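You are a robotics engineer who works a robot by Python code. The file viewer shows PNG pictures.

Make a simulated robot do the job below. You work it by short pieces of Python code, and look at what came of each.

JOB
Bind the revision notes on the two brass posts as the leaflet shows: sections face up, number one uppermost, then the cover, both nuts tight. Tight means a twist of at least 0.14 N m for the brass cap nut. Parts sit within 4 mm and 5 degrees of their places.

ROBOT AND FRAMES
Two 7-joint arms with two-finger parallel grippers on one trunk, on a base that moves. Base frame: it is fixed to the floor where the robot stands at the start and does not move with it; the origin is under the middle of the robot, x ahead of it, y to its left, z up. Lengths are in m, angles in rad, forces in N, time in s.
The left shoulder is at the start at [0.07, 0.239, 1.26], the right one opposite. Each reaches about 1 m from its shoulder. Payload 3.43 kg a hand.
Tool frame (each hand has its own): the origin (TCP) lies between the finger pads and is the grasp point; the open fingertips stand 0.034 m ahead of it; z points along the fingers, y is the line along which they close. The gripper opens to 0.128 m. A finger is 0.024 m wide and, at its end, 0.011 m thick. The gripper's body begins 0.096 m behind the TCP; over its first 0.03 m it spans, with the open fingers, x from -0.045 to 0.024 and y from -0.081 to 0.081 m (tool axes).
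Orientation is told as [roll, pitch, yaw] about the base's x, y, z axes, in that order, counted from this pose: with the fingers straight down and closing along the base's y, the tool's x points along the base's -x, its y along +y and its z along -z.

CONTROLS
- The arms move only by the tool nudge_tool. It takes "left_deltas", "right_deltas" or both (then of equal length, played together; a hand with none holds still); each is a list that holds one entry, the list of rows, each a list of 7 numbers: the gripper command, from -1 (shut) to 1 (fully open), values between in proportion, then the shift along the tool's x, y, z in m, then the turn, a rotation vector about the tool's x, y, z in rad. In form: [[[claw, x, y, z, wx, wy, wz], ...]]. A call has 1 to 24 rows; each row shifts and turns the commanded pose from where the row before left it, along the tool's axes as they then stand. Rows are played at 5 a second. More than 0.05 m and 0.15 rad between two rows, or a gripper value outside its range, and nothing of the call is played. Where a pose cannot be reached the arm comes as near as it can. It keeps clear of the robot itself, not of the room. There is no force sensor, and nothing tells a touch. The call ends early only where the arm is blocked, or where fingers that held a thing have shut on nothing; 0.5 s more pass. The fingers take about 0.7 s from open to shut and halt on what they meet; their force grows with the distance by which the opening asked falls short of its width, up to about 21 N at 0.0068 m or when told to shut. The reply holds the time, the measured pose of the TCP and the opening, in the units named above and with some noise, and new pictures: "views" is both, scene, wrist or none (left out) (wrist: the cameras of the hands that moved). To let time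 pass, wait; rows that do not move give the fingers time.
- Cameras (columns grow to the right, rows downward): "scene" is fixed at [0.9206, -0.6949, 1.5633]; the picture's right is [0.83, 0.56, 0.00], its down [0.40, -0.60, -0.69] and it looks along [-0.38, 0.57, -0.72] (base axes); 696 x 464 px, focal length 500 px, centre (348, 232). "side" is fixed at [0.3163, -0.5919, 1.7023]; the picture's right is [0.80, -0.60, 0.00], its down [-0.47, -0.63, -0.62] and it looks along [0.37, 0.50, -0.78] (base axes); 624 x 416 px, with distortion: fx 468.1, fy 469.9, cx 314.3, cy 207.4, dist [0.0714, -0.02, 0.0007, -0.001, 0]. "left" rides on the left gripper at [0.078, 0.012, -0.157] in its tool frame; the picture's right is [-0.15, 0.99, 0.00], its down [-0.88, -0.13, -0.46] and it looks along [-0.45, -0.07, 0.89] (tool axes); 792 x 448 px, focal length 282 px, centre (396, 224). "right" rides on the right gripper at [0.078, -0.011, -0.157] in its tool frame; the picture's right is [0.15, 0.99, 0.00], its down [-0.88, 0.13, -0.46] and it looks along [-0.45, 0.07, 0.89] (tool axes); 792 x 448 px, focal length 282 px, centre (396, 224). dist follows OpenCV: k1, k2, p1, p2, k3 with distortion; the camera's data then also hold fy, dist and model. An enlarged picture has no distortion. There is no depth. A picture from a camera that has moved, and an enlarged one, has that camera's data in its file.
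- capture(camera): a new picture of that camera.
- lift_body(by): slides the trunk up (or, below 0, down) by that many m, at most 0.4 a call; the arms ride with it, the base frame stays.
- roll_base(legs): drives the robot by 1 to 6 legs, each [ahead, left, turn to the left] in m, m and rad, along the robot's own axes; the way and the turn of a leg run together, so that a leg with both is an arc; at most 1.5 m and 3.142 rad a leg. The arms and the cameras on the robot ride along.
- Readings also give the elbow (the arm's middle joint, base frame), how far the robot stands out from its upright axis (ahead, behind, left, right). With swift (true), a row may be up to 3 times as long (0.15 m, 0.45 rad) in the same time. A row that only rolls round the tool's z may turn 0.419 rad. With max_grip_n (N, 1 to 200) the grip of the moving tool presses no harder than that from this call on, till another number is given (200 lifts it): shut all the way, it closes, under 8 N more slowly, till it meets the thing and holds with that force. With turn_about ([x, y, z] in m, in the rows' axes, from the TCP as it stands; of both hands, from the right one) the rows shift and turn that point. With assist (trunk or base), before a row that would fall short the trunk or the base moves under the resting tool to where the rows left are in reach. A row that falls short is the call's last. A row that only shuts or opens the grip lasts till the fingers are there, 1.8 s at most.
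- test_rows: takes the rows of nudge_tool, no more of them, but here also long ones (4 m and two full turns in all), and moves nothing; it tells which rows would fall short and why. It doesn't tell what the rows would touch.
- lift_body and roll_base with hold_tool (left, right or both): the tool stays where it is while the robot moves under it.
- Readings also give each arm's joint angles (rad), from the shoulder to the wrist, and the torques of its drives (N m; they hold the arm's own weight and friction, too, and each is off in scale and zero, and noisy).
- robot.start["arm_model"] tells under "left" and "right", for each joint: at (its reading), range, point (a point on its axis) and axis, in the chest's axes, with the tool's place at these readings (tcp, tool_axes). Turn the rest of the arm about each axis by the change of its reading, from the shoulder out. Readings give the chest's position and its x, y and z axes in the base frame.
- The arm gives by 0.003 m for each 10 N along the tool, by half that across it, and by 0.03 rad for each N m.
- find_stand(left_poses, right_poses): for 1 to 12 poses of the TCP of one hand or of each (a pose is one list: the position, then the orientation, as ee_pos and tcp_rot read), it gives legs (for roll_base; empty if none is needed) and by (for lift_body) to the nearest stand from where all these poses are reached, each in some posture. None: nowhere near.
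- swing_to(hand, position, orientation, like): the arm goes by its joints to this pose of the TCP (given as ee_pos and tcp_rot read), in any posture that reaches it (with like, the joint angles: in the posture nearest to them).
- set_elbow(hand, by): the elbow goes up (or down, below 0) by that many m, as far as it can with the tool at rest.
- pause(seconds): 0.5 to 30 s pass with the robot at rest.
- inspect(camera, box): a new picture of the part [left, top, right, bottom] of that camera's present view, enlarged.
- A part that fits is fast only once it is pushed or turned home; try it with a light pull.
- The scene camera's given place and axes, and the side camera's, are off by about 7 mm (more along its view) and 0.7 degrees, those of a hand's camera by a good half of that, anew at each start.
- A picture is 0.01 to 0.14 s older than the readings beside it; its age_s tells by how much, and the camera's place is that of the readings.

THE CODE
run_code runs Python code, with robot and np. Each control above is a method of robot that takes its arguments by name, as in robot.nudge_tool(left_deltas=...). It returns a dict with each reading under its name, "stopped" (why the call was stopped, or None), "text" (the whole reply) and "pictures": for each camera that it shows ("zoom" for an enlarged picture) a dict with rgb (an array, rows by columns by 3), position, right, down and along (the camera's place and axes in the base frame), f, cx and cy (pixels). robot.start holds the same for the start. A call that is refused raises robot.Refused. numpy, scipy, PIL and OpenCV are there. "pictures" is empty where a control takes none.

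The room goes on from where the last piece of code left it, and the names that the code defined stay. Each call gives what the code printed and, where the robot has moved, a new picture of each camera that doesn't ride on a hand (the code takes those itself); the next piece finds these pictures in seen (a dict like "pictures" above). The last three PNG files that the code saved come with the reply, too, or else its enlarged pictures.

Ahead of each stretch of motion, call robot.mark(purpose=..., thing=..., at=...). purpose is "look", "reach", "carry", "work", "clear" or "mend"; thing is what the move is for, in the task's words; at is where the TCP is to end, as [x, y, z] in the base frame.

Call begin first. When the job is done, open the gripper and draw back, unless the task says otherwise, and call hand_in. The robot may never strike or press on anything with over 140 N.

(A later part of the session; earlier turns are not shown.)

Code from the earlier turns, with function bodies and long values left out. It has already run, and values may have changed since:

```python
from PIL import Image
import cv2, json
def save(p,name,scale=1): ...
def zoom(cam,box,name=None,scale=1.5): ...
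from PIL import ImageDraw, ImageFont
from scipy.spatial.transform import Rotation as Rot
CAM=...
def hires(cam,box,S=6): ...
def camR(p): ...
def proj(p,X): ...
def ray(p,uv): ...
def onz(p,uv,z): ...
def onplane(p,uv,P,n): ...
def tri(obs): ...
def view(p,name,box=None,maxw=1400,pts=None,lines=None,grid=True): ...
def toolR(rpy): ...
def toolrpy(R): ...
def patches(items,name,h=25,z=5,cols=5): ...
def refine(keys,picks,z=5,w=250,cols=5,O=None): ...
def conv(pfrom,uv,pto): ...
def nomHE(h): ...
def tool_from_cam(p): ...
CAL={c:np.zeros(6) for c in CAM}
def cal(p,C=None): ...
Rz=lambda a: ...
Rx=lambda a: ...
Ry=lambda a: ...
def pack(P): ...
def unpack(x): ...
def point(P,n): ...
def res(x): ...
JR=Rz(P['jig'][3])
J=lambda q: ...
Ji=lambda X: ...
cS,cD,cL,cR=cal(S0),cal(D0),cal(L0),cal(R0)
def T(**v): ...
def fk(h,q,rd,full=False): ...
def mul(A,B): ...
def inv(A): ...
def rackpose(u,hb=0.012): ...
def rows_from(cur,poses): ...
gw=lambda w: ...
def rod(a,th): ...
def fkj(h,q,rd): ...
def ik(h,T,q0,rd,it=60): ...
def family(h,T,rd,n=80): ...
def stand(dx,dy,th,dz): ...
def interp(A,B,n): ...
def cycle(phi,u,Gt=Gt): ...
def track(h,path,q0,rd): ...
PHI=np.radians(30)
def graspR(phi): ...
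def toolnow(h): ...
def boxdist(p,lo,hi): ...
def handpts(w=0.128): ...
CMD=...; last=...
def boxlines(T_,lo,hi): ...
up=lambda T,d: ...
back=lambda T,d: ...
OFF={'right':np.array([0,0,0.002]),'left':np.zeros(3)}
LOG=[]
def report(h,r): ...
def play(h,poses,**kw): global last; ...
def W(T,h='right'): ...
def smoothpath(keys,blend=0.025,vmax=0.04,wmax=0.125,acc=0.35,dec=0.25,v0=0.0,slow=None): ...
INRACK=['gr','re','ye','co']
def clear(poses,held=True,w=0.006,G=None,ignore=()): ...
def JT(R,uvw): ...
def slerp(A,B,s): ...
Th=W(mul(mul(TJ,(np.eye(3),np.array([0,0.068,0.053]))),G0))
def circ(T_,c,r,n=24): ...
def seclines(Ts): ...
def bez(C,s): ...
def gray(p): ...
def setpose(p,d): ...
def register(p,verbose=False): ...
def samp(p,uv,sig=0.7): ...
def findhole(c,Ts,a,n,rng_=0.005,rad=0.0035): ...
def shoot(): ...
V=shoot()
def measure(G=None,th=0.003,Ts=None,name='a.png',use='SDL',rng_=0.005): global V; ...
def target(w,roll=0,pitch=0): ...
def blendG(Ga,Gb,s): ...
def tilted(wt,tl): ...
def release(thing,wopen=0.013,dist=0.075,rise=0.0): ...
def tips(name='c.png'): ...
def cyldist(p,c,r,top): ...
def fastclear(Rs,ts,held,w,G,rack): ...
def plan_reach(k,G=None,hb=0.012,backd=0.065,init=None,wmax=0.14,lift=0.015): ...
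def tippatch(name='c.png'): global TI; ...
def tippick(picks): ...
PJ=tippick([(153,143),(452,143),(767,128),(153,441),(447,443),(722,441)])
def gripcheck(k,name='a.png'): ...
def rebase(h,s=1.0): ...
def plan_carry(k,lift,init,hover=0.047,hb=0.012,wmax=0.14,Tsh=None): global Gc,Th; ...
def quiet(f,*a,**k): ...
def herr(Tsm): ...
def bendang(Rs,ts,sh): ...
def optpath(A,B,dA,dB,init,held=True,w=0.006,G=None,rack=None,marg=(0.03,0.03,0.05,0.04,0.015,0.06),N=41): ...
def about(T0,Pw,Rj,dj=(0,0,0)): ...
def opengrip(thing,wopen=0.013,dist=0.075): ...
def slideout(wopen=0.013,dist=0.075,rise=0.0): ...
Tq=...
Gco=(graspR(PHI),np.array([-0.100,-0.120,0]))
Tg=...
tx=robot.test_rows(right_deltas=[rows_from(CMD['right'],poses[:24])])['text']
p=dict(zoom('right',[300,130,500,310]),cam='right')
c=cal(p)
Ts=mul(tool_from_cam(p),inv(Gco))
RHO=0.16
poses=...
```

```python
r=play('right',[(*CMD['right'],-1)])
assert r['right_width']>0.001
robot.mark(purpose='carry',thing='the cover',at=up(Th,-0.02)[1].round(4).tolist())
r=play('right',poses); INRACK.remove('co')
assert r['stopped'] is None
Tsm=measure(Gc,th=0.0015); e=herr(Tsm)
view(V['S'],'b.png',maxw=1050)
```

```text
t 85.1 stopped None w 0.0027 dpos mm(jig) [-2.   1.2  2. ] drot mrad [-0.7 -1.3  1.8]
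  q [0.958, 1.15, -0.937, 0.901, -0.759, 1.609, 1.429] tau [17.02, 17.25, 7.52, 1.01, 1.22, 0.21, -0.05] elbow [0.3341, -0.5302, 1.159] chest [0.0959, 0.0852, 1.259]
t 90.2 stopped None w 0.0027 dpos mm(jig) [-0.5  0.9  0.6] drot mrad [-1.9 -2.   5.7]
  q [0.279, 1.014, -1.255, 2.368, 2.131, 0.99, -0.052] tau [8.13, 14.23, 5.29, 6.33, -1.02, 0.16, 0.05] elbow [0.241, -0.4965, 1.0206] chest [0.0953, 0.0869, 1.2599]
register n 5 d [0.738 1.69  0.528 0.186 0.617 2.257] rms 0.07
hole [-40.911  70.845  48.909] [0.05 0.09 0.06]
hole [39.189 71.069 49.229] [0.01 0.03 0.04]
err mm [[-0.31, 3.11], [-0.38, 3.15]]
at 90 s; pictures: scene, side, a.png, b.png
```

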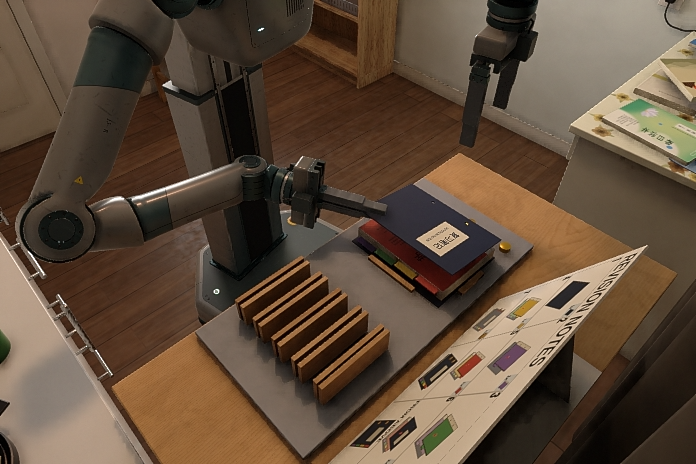

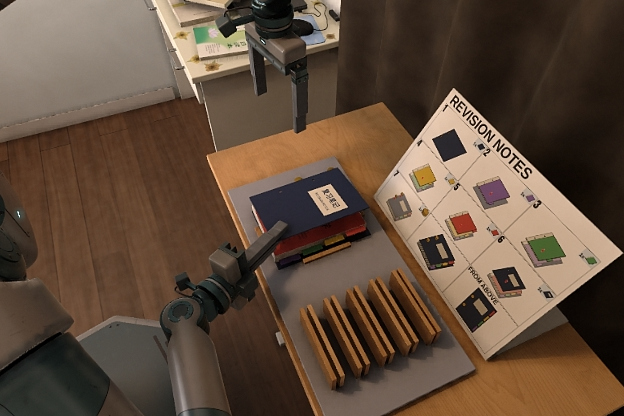

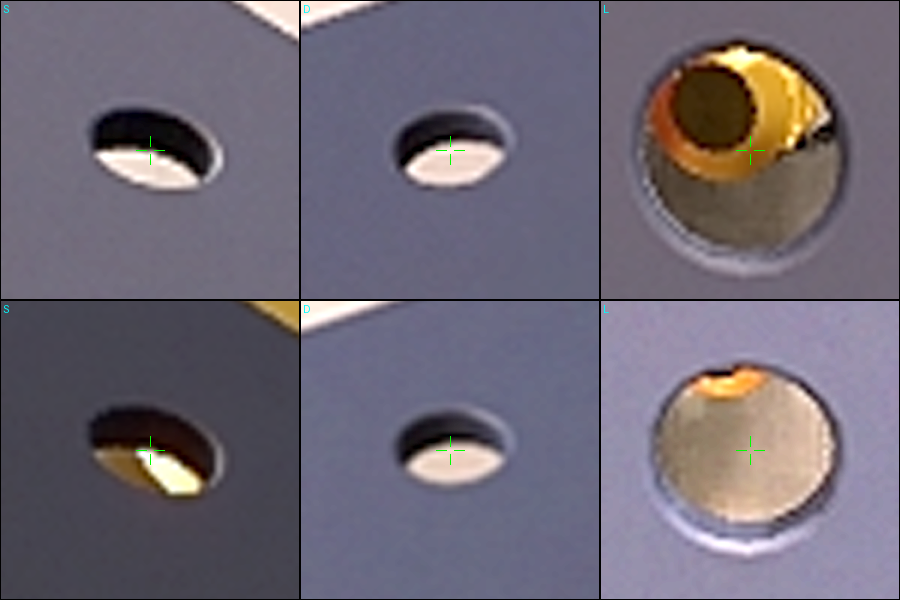

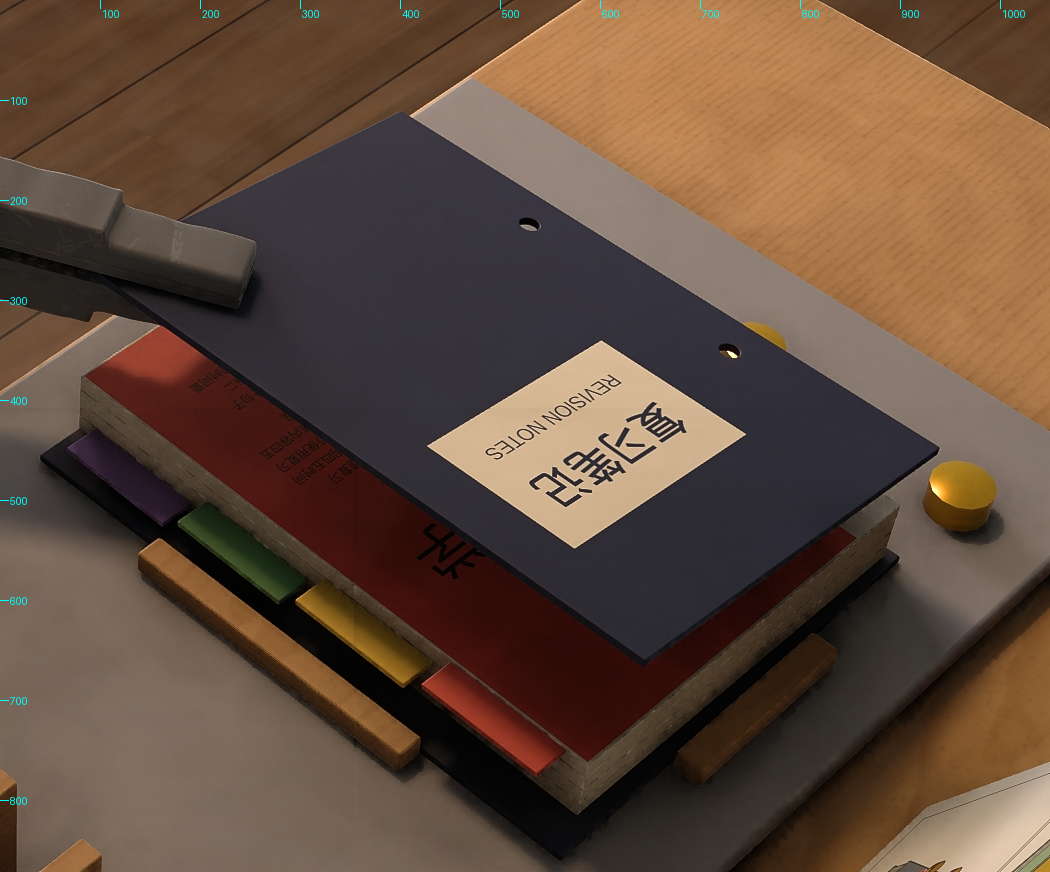

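```python
def ctarget(w,du=0,dv=0.0002):
    T_=target(w,roll=RHO); return (T_[0],T_[1]+JR@np.array([du,dv,0]))
Gm=blendG(mul(inv(ctarget(0.048)),CMD['right']),mul(inv(Tsm),CMD['right']),0.9)
r=play('right',[(*mul(ctarget(w,du=-0.0003),Gm),-1) for w in (0.044,0.041,0.040)])
Tsm=measure(Ts=ctarget(0.040),th=0.0015,rng_=0.003); e=herr(Tsm)
if e<1.8:
    Gm=blendG(mul(inv(ctarget(0.040)),CMD['right']),mul(inv(Tsm),CMD['right']),0.75)
    r=play('right',[(*mul(ctarget(w),Gm),-1) for w in (0.0385,0.036,0.033,0.0315)])
    Tsm=measure(Ts=ctarget(0.0315),th=0.0015,name='b.png',rng_=0.003); e=herr(Tsm)
```

```text
t 91.7 stopped None w 0.0027 dpos mm(jig) [-0.1  0.1 -1.1] drot mrad [-2.5 -2.5 -1.1]
  q [0.267, 1.012, -1.255, 2.349, 2.114, 0.99, -0.033] tau [9.11, 14.15, 5.73, 5.97, -1.0, 0.07, -0.06] elbow [0.2367, -0.498, 1.0185] chest [0.0953, 0.0869, 1.2599]
register n 7 d [ 1.271  1.836  0.579  0.5   -0.474  2.001] rms 0.34
hole [-39.736  67.142  40.2  ] [0.04 0.08 0.06]
hole [40.426 66.698 40.178] [0.05 0.06 0.04]
err mm [[0.89, -0.6], [0.82, -1.22]]
t 92.8 stopped None w 0.0027 dpos mm(jig) [-1.1  0.1 -2.2] drot mrad [ 1.6 -3.4  2.4]
  q [0.257, 1.007, -1.255, 2.325, 2.08, 0.972, -0.002] tau [8.03, 13.97, 4.64, 6.97, -1.05, 0.22, -0.02] elbow [0.2359, -0.4982, 1.0191] chest [0.0953, 0.0868, 1.2599]
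register n 6 d [ 1.446  2.008  0.625  0.809 -0.728  1.858] rms 0.24
hole [-40.983  68.265  33.738] [0.14 0.22 0.12]
hole [39.184 68.46  33.881] [0.09 0.09 0.11]
err mm [[-0.35, 0.53], [-0.42, 0.54]]
at 93 s; pictures: scene, side, a.png, b.png
```

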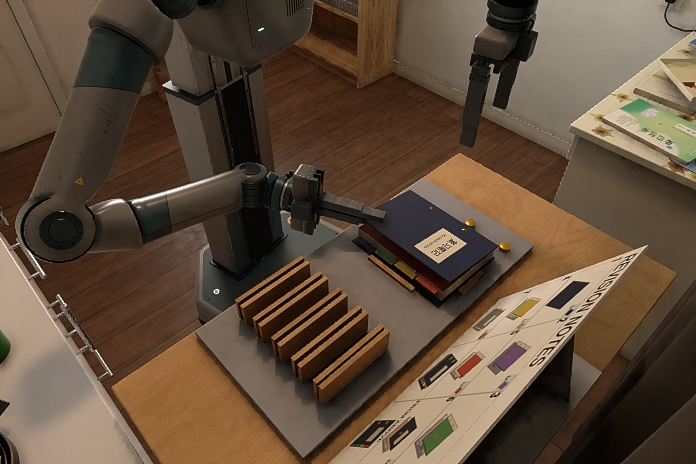

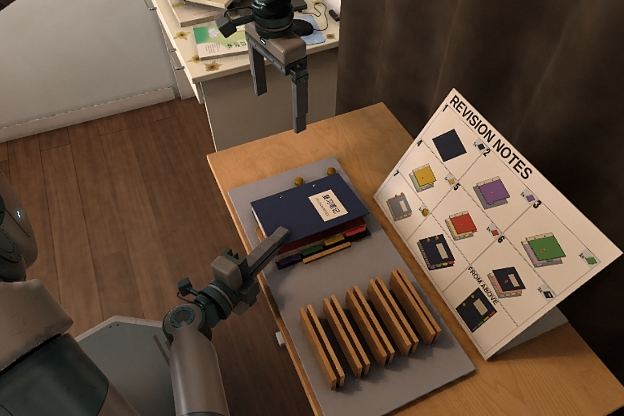

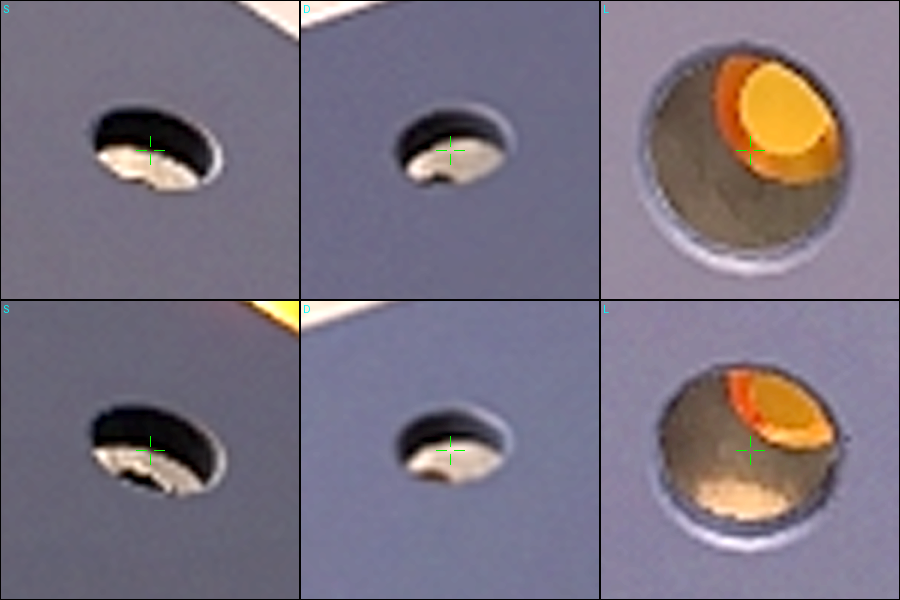

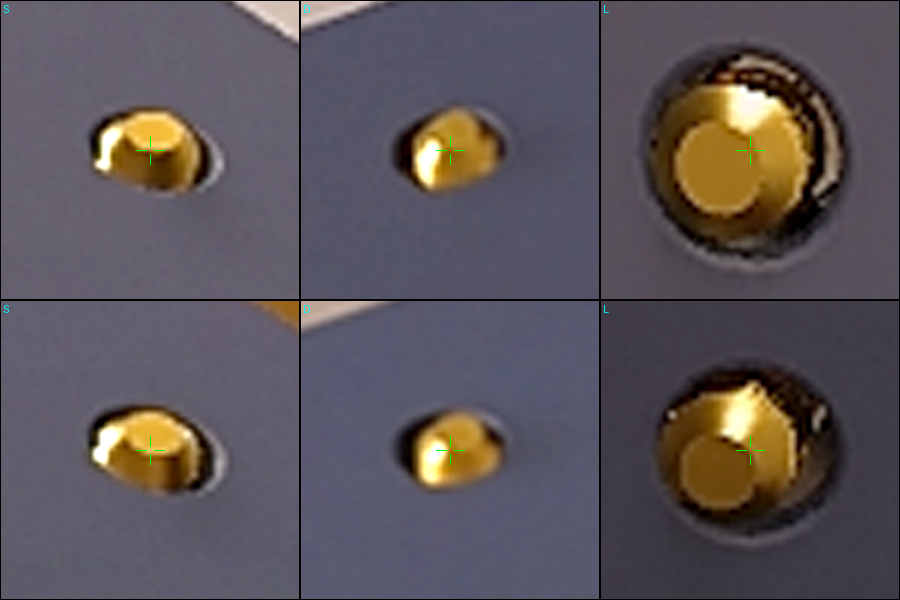

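```python
T0=CMD['right']; d=JR@np.array([0.0003,-0.0003,-0.0046])
r=play('right',[(T0[0],T0[1]+d*s,-1) for s in (0.35,0.75,1)])
Tsm=measure(Ts=ctarget(0.028),th=0.0015,rng_=0.002); e=herr(Tsm)
R1=hires('right',[280,0,460,320]); view(R1,'b.png')
T0=CMD['right']; d=-T0[0][:,2].copy(); d[2]=0; d/=np.linalg.norm(d)
print(robot.test_rows(right_deltas=[rows_from(T0,[(T0[0],T0[1]+0.075*d,0)])])['text'])
```

```text
t 93.7 stopped None w 0.0027 dpos mm(jig) [-1.2 -0.8 -1.6] drot mrad [ 1.6 -3.4  2.4]
  q [0.253, 1.004, -1.255, 2.313, 2.07, 0.967, 0.01] tau [8.06, 13.89, 5.59, 6.01, -1.05, -0.12, 0.04] elbow [0.2383, -0.4923, 1.0125] chest [0.0953, 0.0869, 1.2599]
register n 7 d [ 1.215  1.782  0.568  0.437 -0.437  2.008] rms 0.35
hole [-40.383  68.309  29.277] [0.13 0.14 0.1 ]
hole [39.911 68.101 29.882] [0.06 0.05 0.02]
err mm [[0.32, 0.57], [0.25, 0.18]]
every row is in reach
at 94 s; pictures: scene, side, a.png, b.png
```

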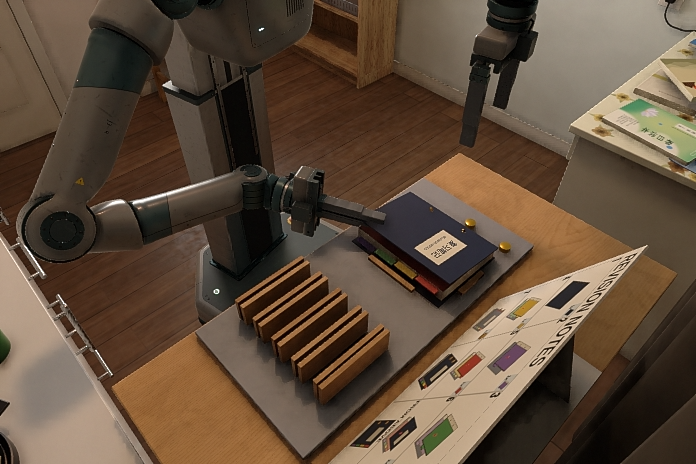

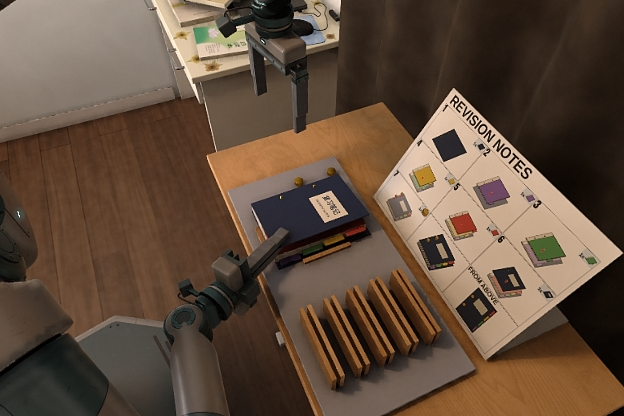

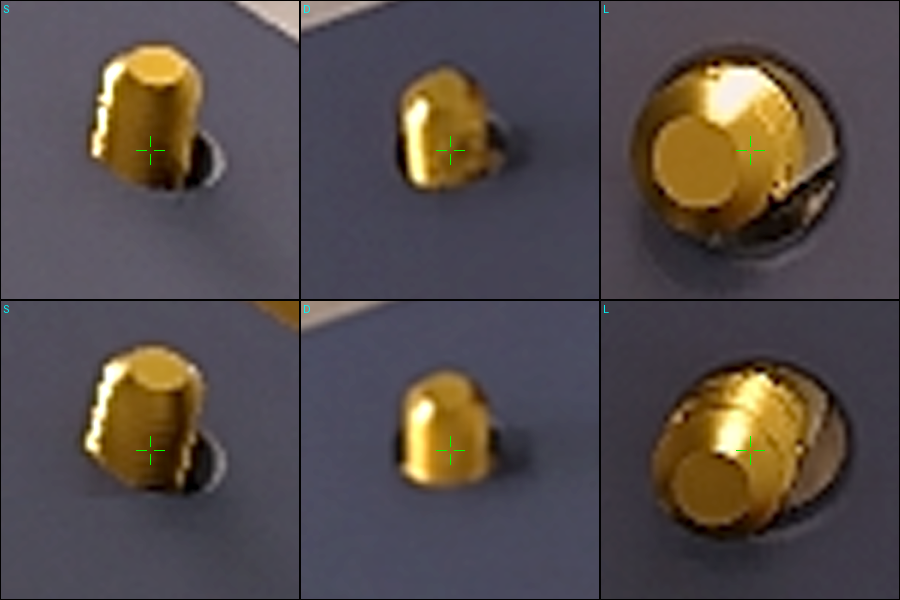

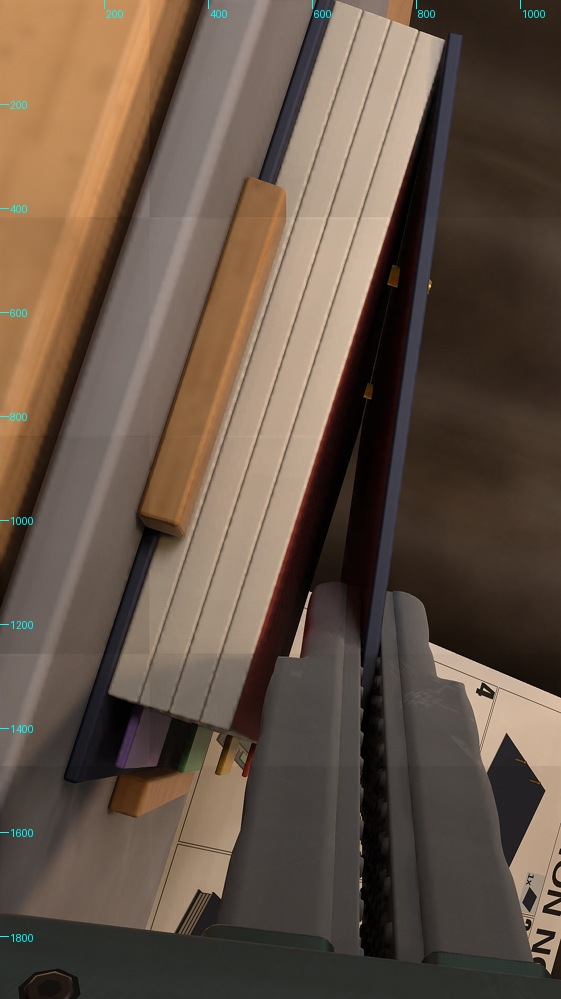

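```python
r=release('the cover',wopen=0.0095,dist=0.075)
Tq=measure(Ts=target(0.0258),th=0.0015,rng_=0.002); herr(Tq)
view(V['S'],'a.png',maxw=1050); tippatch('c.png')
R1=hires('right',[280,0,460,320]); view(R1,'b.png')
```

```text
t 96.1 stopped None w 0.0091 dpos mm(jig) [-0.9  1.1 -1.5] drot mrad [ 3.3 -2.3  2.4]
  q [0.093, 1.098, -1.288, 2.391, 1.874, 1.035, 0.089] tau [3.81, 16.67, 3.24, 6.87, -0.94, 0.37, 0.06] elbow [0.1925, -0.5166, 1.0369] chest [0.0948, 0.0868, 1.2599]
register n 6 d [0.714 1.807 0.554 0.427 0.572 2.21 ] rms 0.16
hole [-41.165  68.156  27.584] [0.05 0.06 0.02]
hole [39.161 67.841 28.259] [0.48 0.75 0.52]
err mm [[-0.44, 0.66], [-0.52, 0.16]]
at 96 s; pictures: scene, side, a.png, c.png, b.png
```

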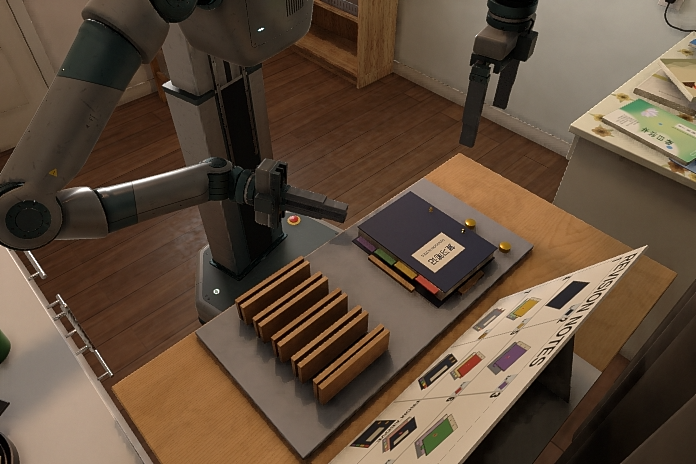

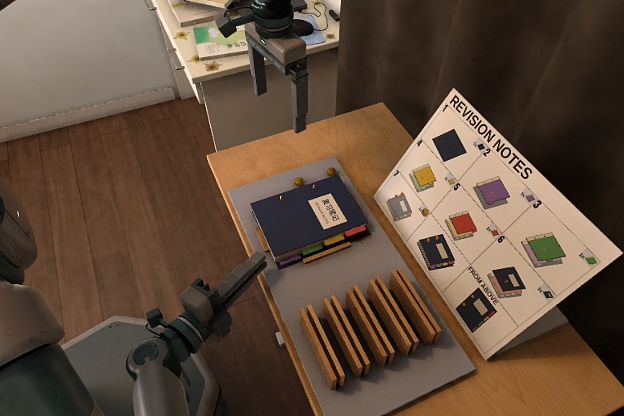

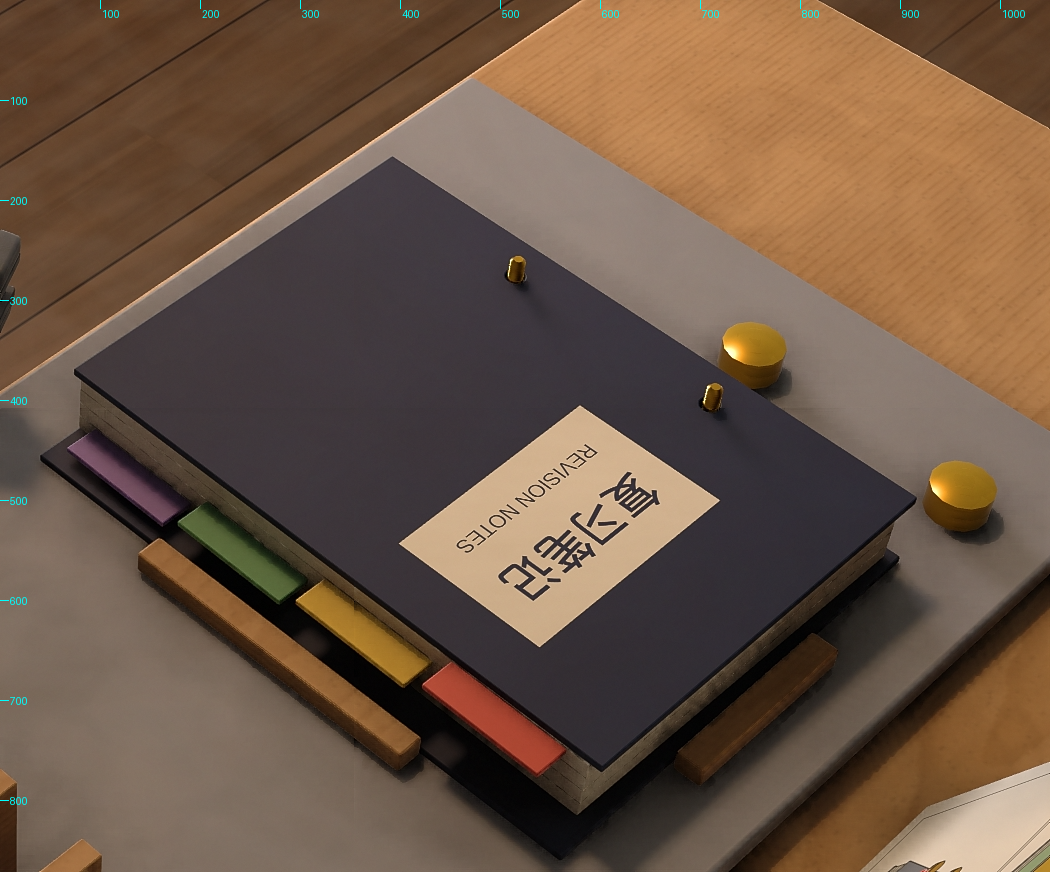

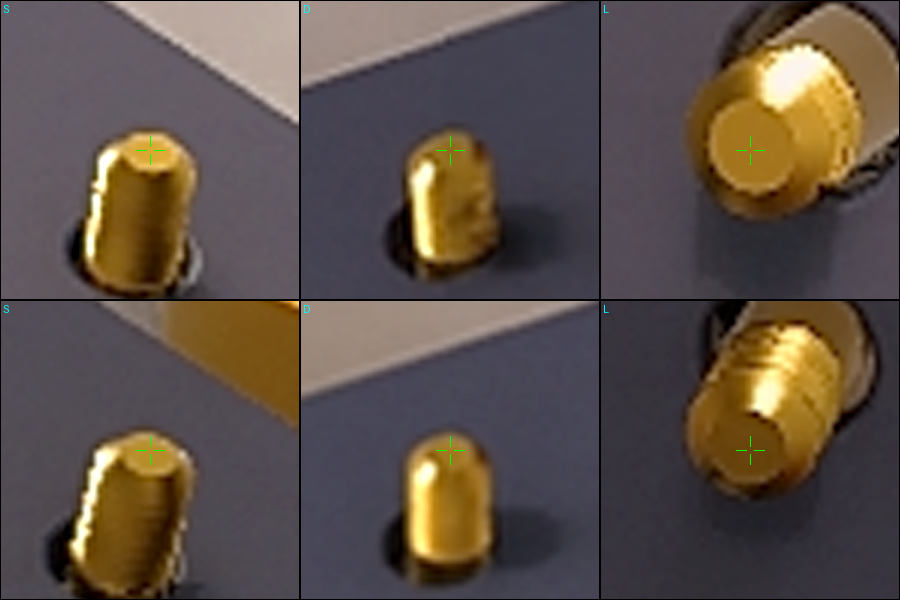

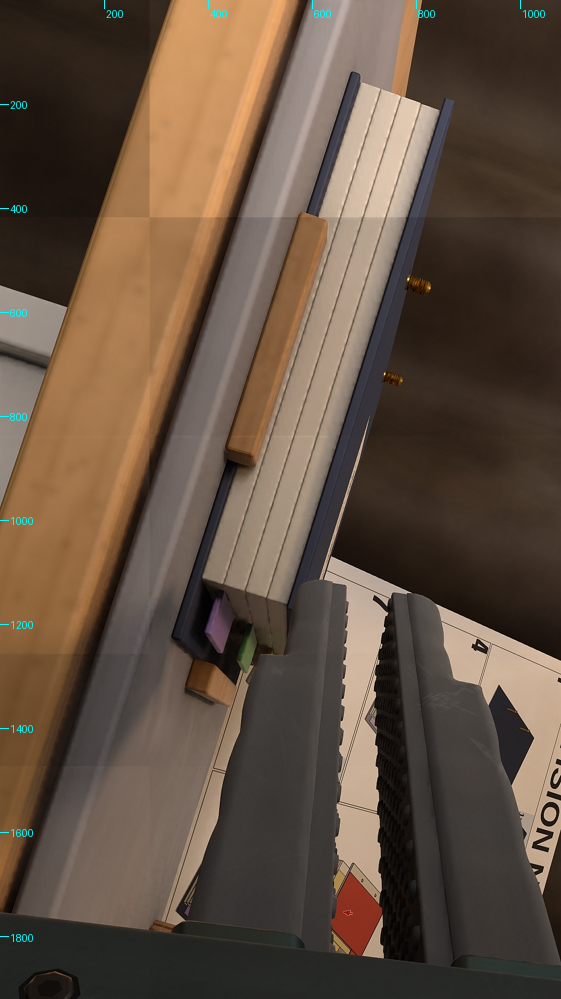

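```python
def nutlines(cj,R=np.eye(3),r=0.011,h=0.0115):
    T_=(JR@R,J(cj)); return [circ(T_,[0,0,0],r,48),circ(T_,[0,0,h],r,48)]
def multiview(items,name,h=60,z=3.5,cols=3):
    w=int(2*h*z); n=len(items); out=Image.new('RGB',(cols*w,((n+cols-1)//cols)*w))
    for i,(p,X,lines) in enumerate(items):
        uv=proj(p,X); zz=z*2900/(p['f']/((X-p['position'])@p['along']))
        M=np.array([[zz,0,(0.5-uv[0])*zz+w/2-0.5],[0,zz,(0.5-uv[1])*zz+w/2-0.5]])
        a=cv2.warpAffine(p['rgb'],M,(w,w),flags=cv2.INTER_CUBIC).astype(float); a=255*(np.clip(a/max(np.percentile(a,99),1),0,1))**0.8
        im=Image.fromarray(a.astype(np.uint8)); d=ImageDraw.Draw(im)
        for L in lines:
            q=(proj(p,L)-uv)*zz+w/2
            if len(q)>10:
                for x,y in q: d.ellipse([x-0.8,y-0.8,x+0.8,y+0.8],fill=(0,255,0))
            else: d.line([tuple(v) for v in q],fill=(0,255,255))
        out.paste(im,((i%cols)*w,(i//cols)*w))
    out.save(name)
NUT=[np.array([0.0219,0.1181,-0.0027]),np.array([0.1055,0.115,-0.0027])]
multiview([(c,J(n+[0,0,0.006]),nutlines(n)) for n in NUT for c in (cS,cD,cL)],'a.png')
```

```text
at 96 s; pictures: a.png
```

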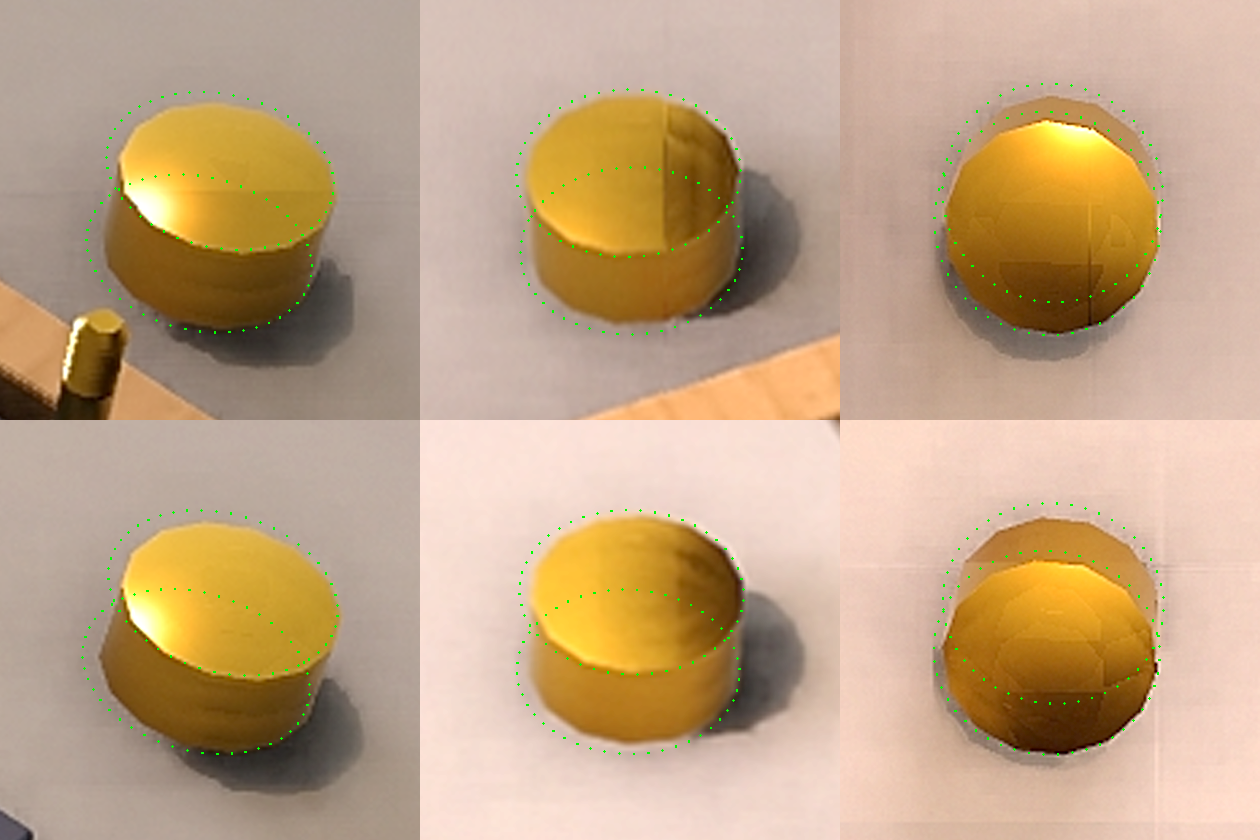

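```python
NUT=[np.array([0.0226,0.1182,-0.0027]),np.array([0.1064,0.1152,-0.0027])]
nutlines.__defaults__=(np.eye(3),0.0105,0.0105)
def HE(h):
    Rm,tm=nomHE(h); d=CAL[h]; return mul((Rm,tm),(Rot.from_rotvec(d[3:]).as_matrix(),d[:3]))
def tool_true(c): return mul((camR(c),np.array(c['position'])),inv(HE(c['cam'])))
Tt=tool_true(V['L']); np.set_printoptions(precision=4)
Lr=np.array([np.r_[x[2]['left_ee_pos'],x[2]['left_tcp_rot'],x[2]['left_joint torques'][6]] for x in LOG]); print(Lr.mean(0),Lr.std(0)); print(Tt[1],toolrpy(Tt[0])); print(last['left_joint angles'])
CMD['left']=(toolR(Lr.mean(0)[3:6]),Lr.mean(0)[:3]); OFF['left']=CMD['left'][1]-Tt[1]; print(OFF['left'])
def LT(uvw,yaw):  # fingertip centre in jig coords
    return (toolR([0,0,yaw]),J(uvw)+[0,0,0.034]+OFF['left'])
def ease(n):
    s=np.linspace(0,1,n+1)[1:]; return s*s*(3-2*s)
def trap(n,a=0.2,end=1.0):
    t=np.linspace(0,1,1001); v=np.clip(np.minimum(t/a,(end-t)/a),0,1); c=np.cumsum(v); return np.interp(np.linspace(0,1,n+1)[1:],t,c/c[-1])
def lpath(C,y0,y1,n,end=0.9):
    Pp=bez(np.array(C,float),ease(n)); return [LT(p,y0+(y1-y0)*s) for p,s in zip(Pp,trap(n,0.15,end))]
def ltip(): return Ji(CMD['left'][1]-OFF['left']-[0,0,0.034])
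YP=4.62
ps=lpath([ltip(),(ltip()+NUT[0])/2+[0,0,0.04],np.r_[NUT[0][:2],0.07],np.r_[NUT[0][:2],0.016]],0.001,YP,19)
Q,E,PP=track('left',ps,last['left_joint angles'],last); np.set_printoptions(precision=2); print(np.c_[Q,PP[:,3]][::3],E.max())
for tgt in (PJ[0],PJ[1],NUT[1]):
    q,e,pts=ik('left',LT(tgt,YP),Q[-1],last); print(q,e,pts[3])
np.set_printoptions(precision=3)
poses=[(*p,gw(0.038)) for p in ps]
print(np.abs(rows_from(CMD['left'],poses)).max(0))
print(robot.test_rows(left_deltas=[rows_from(CMD['left'],poses)])['text'])
```

```text
[ 0.7007  0.0471  1.1121  0.001   0.001   0.001  -0.038 ] [0.0001 0.0001 0.0001 0.     0.     0.     0.0247]
[0.7019 0.0478 1.1119] [0.0021 0.0021 0.0009]
[1.871, 0.154, -1.768, 1.485, -1.262, 1.452, -1.855]
[-0.0012 -0.0007  0.0002]
[[ 1.86  0.14 -1.78  1.46 -1.26  1.45 -1.81  0.57  0.36  1.38]
 [ 1.88  0.12 -1.87  1.45 -1.23  1.36 -1.05  0.57  0.35  1.38]
 [ 1.89  0.07 -2.    1.43 -1.18  1.24 -0.11  0.57  0.33  1.38]
 [ 1.88  0.   -2.15  1.38 -1.11  1.1   0.81  0.57  0.3   1.38]
 [ 1.88 -0.08 -2.31  1.34 -0.99  0.96  1.72  0.57  0.27  1.37]
 [ 1.89 -0.15 -2.46  1.31 -0.85  0.85  2.44  0.57  0.24  1.37]
 [ 1.87 -0.17 -2.48  1.3  -0.84  0.83  2.5   0.57  0.24  1.36]] 2.8005805494471093e-06
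[ 1.99 -0.24 -2.46  1.51 -0.84  0.73  2.69] 6.367340956534105e-07 [0.55 0.21 1.41]
[ 1.85 -0.25 -2.43  1.15 -0.79  0.93  2.48] 2.450606089142945e-07 [0.56 0.2  1.35]
[ 1.66 -0.25 -2.44  0.77 -0.8   1.08  2.25] 4.541105386555578e-07 [0.57 0.2  1.27]
[0.406 0.003 0.003 0.016 0.001 0.001 0.324]
every row is in reach
at 96 s; pictures: scene, side
```

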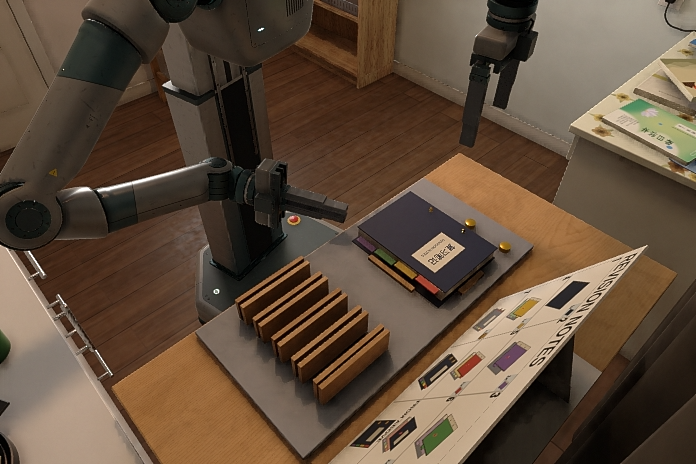

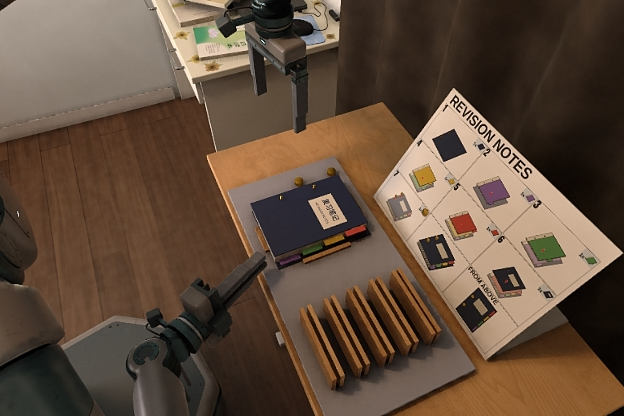

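```python
robot.mark(purpose='reach',thing='first brass cap nut',at=LT(np.r_[NUT[0][:2],-0.0013],YP)[1].round(4).tolist())
r=play('left',poses,swift=True)
def around(cam,X,hw=60,hh=36):
    W_,H_,f0,cx0,cy0=CAM[cam]; p=cal(dict(robot.capture(camera=cam)['pictures'][cam],cam=cam)); uv=proj(p,X)
    tw,th=W_//6,H_//6; x=int(np.clip(uv[0]-tw/2,0,W_-tw)); y=int(np.clip(uv[1]-th/2,0,H_-th))
    return cal(dict(robot.inspect(camera=cam,box=[x,y,x+tw,y+th])['pictures']['zoom'],cam=cam))
def fingerlines(Tt,w):
    out=[]
    for s in(-1,1):
        y=s*(w/2+0.0008); out.append(np.array([[-0.0117,y,0.015],[-0.0117,y,0.034],[0.0117,y,0.034],[0.0117,y,0.015]])@Tt[0].T+Tt[1])
    return out
def look(X): return {k:around(k,X) for k in('scene','side','left','right')}
X=J(NUT[0]+[0,0,0.012]); NV=look(X)
Tc=(CMD['left'][0],CMD['left'][1]-OFF['left'])
multiview([(NV[k],X,nutlines(NUT[0])+fingerlines(Tc if k!='left' else tool_true(NV[k]),r['left_width'])) for k in('scene','side','left')],'a.png',h=110,z=2.1)
```

```text
t 101.1 stopped None w 0.038 dpos mm(jig) [-1.2  0.9  1.8] drot mrad [ 2.6  3.3 -0.8]
  q [1.805, -0.072, -2.3, 1.328, -1.08, 0.944, 2.627] tau [30.03, 3.36, 5.5, -3.0, -0.26, 0.05, 0.0] elbow [0.5801, 0.2735, 1.3361] chest [0.0949, 0.0865, 1.2604]
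at 101 s; pictures: scene, side, a.png
```

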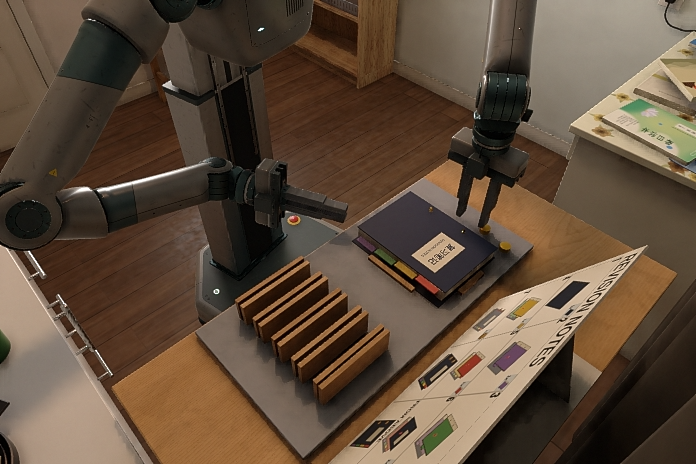

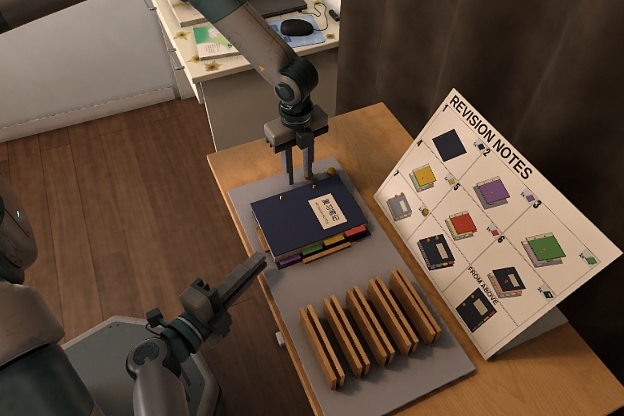

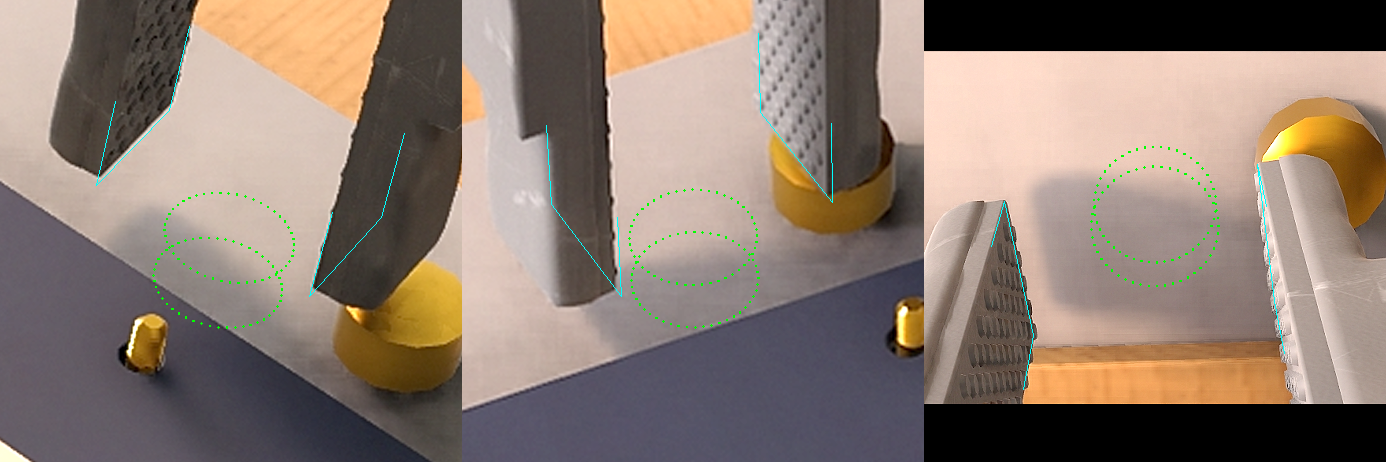

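```python
print(r['text'])
N1=np.array([0.050,0.124,-0.0027]); X=J(N1+[0,0,0.008]); NV=look(X)
multiview([(NV[k],X,nutlines(N1)) for k in('scene','side','left')],'a.png',h=66,z=3.5)
save(robot.capture(camera='left')['pictures']['left'],'b.png',1.5)
S1=hires('scene',[400,170,540,280]); view(S1,'c.png',maxw=1100)
print(np.array([np.r_[Ji(p[1])-[0,0,0.034],toolrpy(p[0])[2]] for p in poses]))
```

```text
time_s: 101.1
left_ee_pos: [0.7252, 0.0271, 0.9151]
left_tcp_rot: [-0.003, 0.003, -1.664]
left_width: 0.038
left_joint angles: [1.805, -0.072, -2.3, 1.328, -1.08, 0.944, 2.627]
left_joint torques: [30.03, 3.36, 5.5, -3.0, -0.26, 0.05, 0.0]
left_elbow: [0.5801, 0.2735, 1.3361]
right_ee_pos: [0.4987, -0.1371, 0.9117]
right_tcp_rot: [1.491, -0.135, -1.247]
right_width: 0.0091
right_joint angles: [0.093, 1.098, -1.288, 2.391, 1.871, 1.035, 0.089]
right_joint torques: [5.23, 16.0, 3.49, 6.84, -0.81, 0.28, -0.15]
right_elbow: [0.1925, -0.5166, 1.0369]
left joints allow a turn about the tool's z of: [5.585, -0.524]
trunk travel left (down, up): [-0.74, 0.2]
robot x, y, heading: [0.0912, 0.0906, 0.001]
stands out: [0.702, 0.299, 0.304, 0.682]
chest position: [0.0949, 0.0865, 1.2604]
chest axes: [[1.0, 0.0, -0.0032], [0.0, 1.0, 0.0018], [0.0032, -0.0018, 1.0]]
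[[-0.007  0.132  0.213  0.059]
 [-0.006  0.132  0.209  0.231]
 [-0.005  0.131  0.201  0.515]
 [-0.003  0.13   0.191  0.839]
 [-0.     0.129  0.179  1.163]
 [ 0.002  0.127  0.165  1.487]
 [ 0.005  0.126  0.15   1.811]
 [ 0.008  0.124  0.135  2.135]
 [ 0.011  0.123  0.118  2.459]
 [ 0.014  0.121  0.102  2.784]
 [ 0.016  0.12   0.086  3.108]
 [ 0.018  0.119  0.071 -2.851]
 [ 0.019  0.118  0.058 -2.527]
 [ 0.02   0.118  0.046 -2.203]
 [ 0.021  0.118  0.036 -1.912]
 [ 0.021  0.117  0.027 -1.731]
 [ 0.022  0.117  0.021 -1.664]
 [ 0.022  0.117  0.018 -1.663]
 [ 0.022  0.117  0.016 -1.663]]
at 101 s; pictures: a.png, b.png, c.png
```

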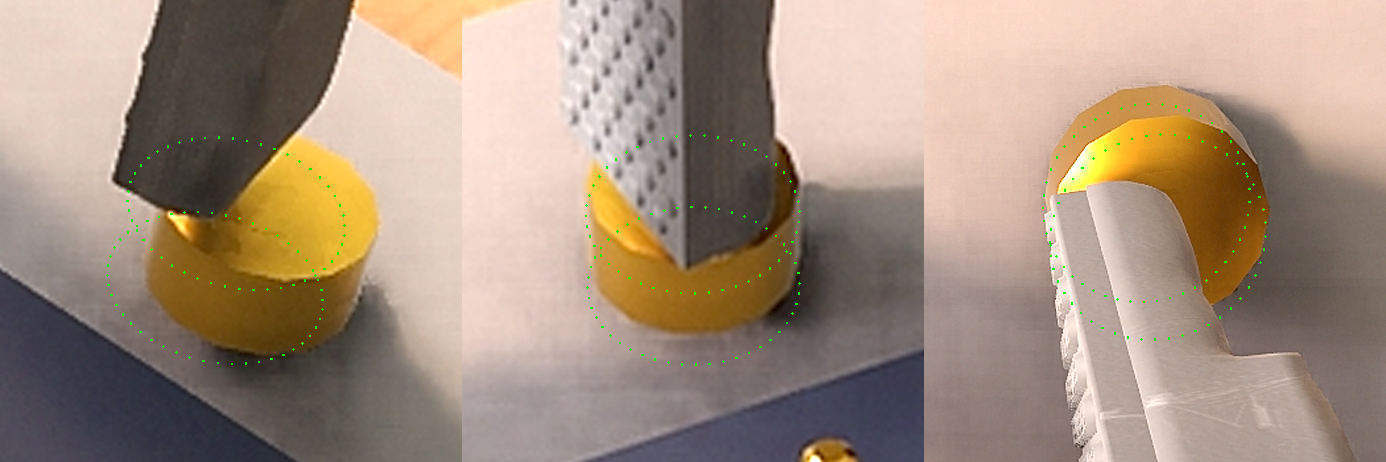

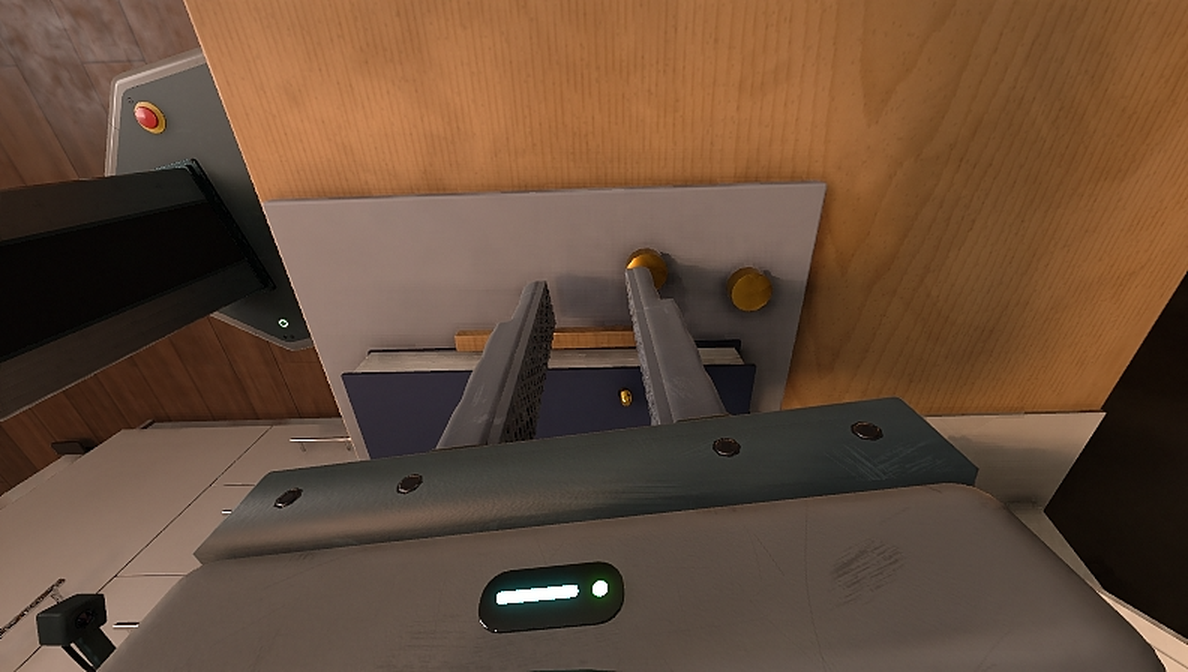

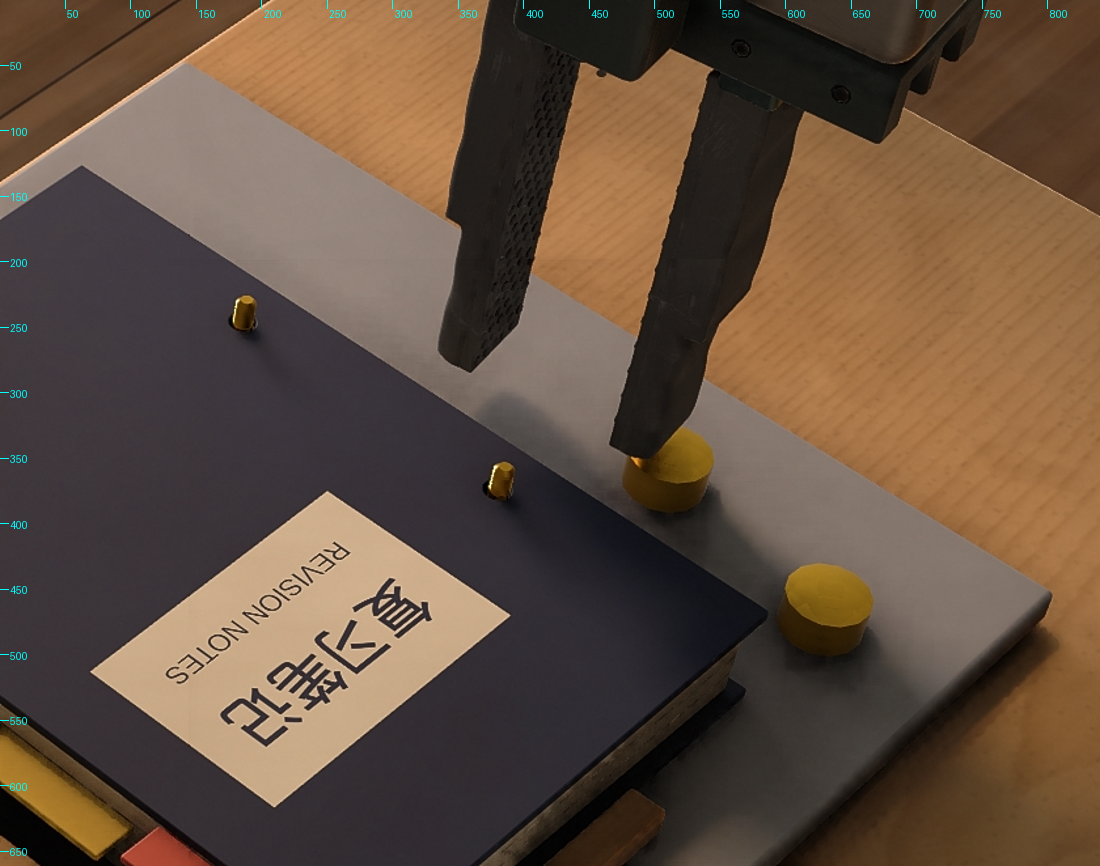

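```python
NUT[0]=np.array([0.0513,0.1272,-0.0027])
robot.mark(purpose='mend',thing='first brass cap nut',at=LT(np.r_[NUT[0][:2],-0.0013],YP)[1].round(4).tolist())
a=ltip(); b=np.r_[NUT[0][:2],0.011]
ps=lpath([a,a+[0.01,0.003,0.003],b+[0,0,0.012],b],YP,YP,6)
r=play('left',[(*p,gw(0.038)) for p in ps])
X=J(NUT[0]+[0,0,0.010]); NV=look(X)
Tc=(CMD['left'][0],CMD['left'][1]-OFF['left'])
multiview([(NV[k],X,nutlines(NUT[0])+fingerlines(Tc if k!='left' else tool_true(NV[k]),r['left_width'])) for k in('scene','side','left')],'a.png',h=90,z=3.8,cols=2)
print(Ji(tool_true(NV['left'])[1]),Ji(Tc[1]))
```

```text
t 102.8 stopped None w 0.038 dpos mm(jig) [-2.2  0.8  0.9] drot mrad [ 2.4  5.3 -0.8]
  q [1.756, -0.079, -2.288, 1.197, -1.061, 0.995, 2.531] tau [30.04, 2.0, 5.18, -3.4, -0.27, 0.04, -0.02] elbow [0.5857, 0.2706, 1.3156] chest [0.0951, 0.0864, 1.2604]
[0.048 0.128 0.046] [0.051 0.127 0.045]
at 103 s; pictures: scene, side, a.png
```

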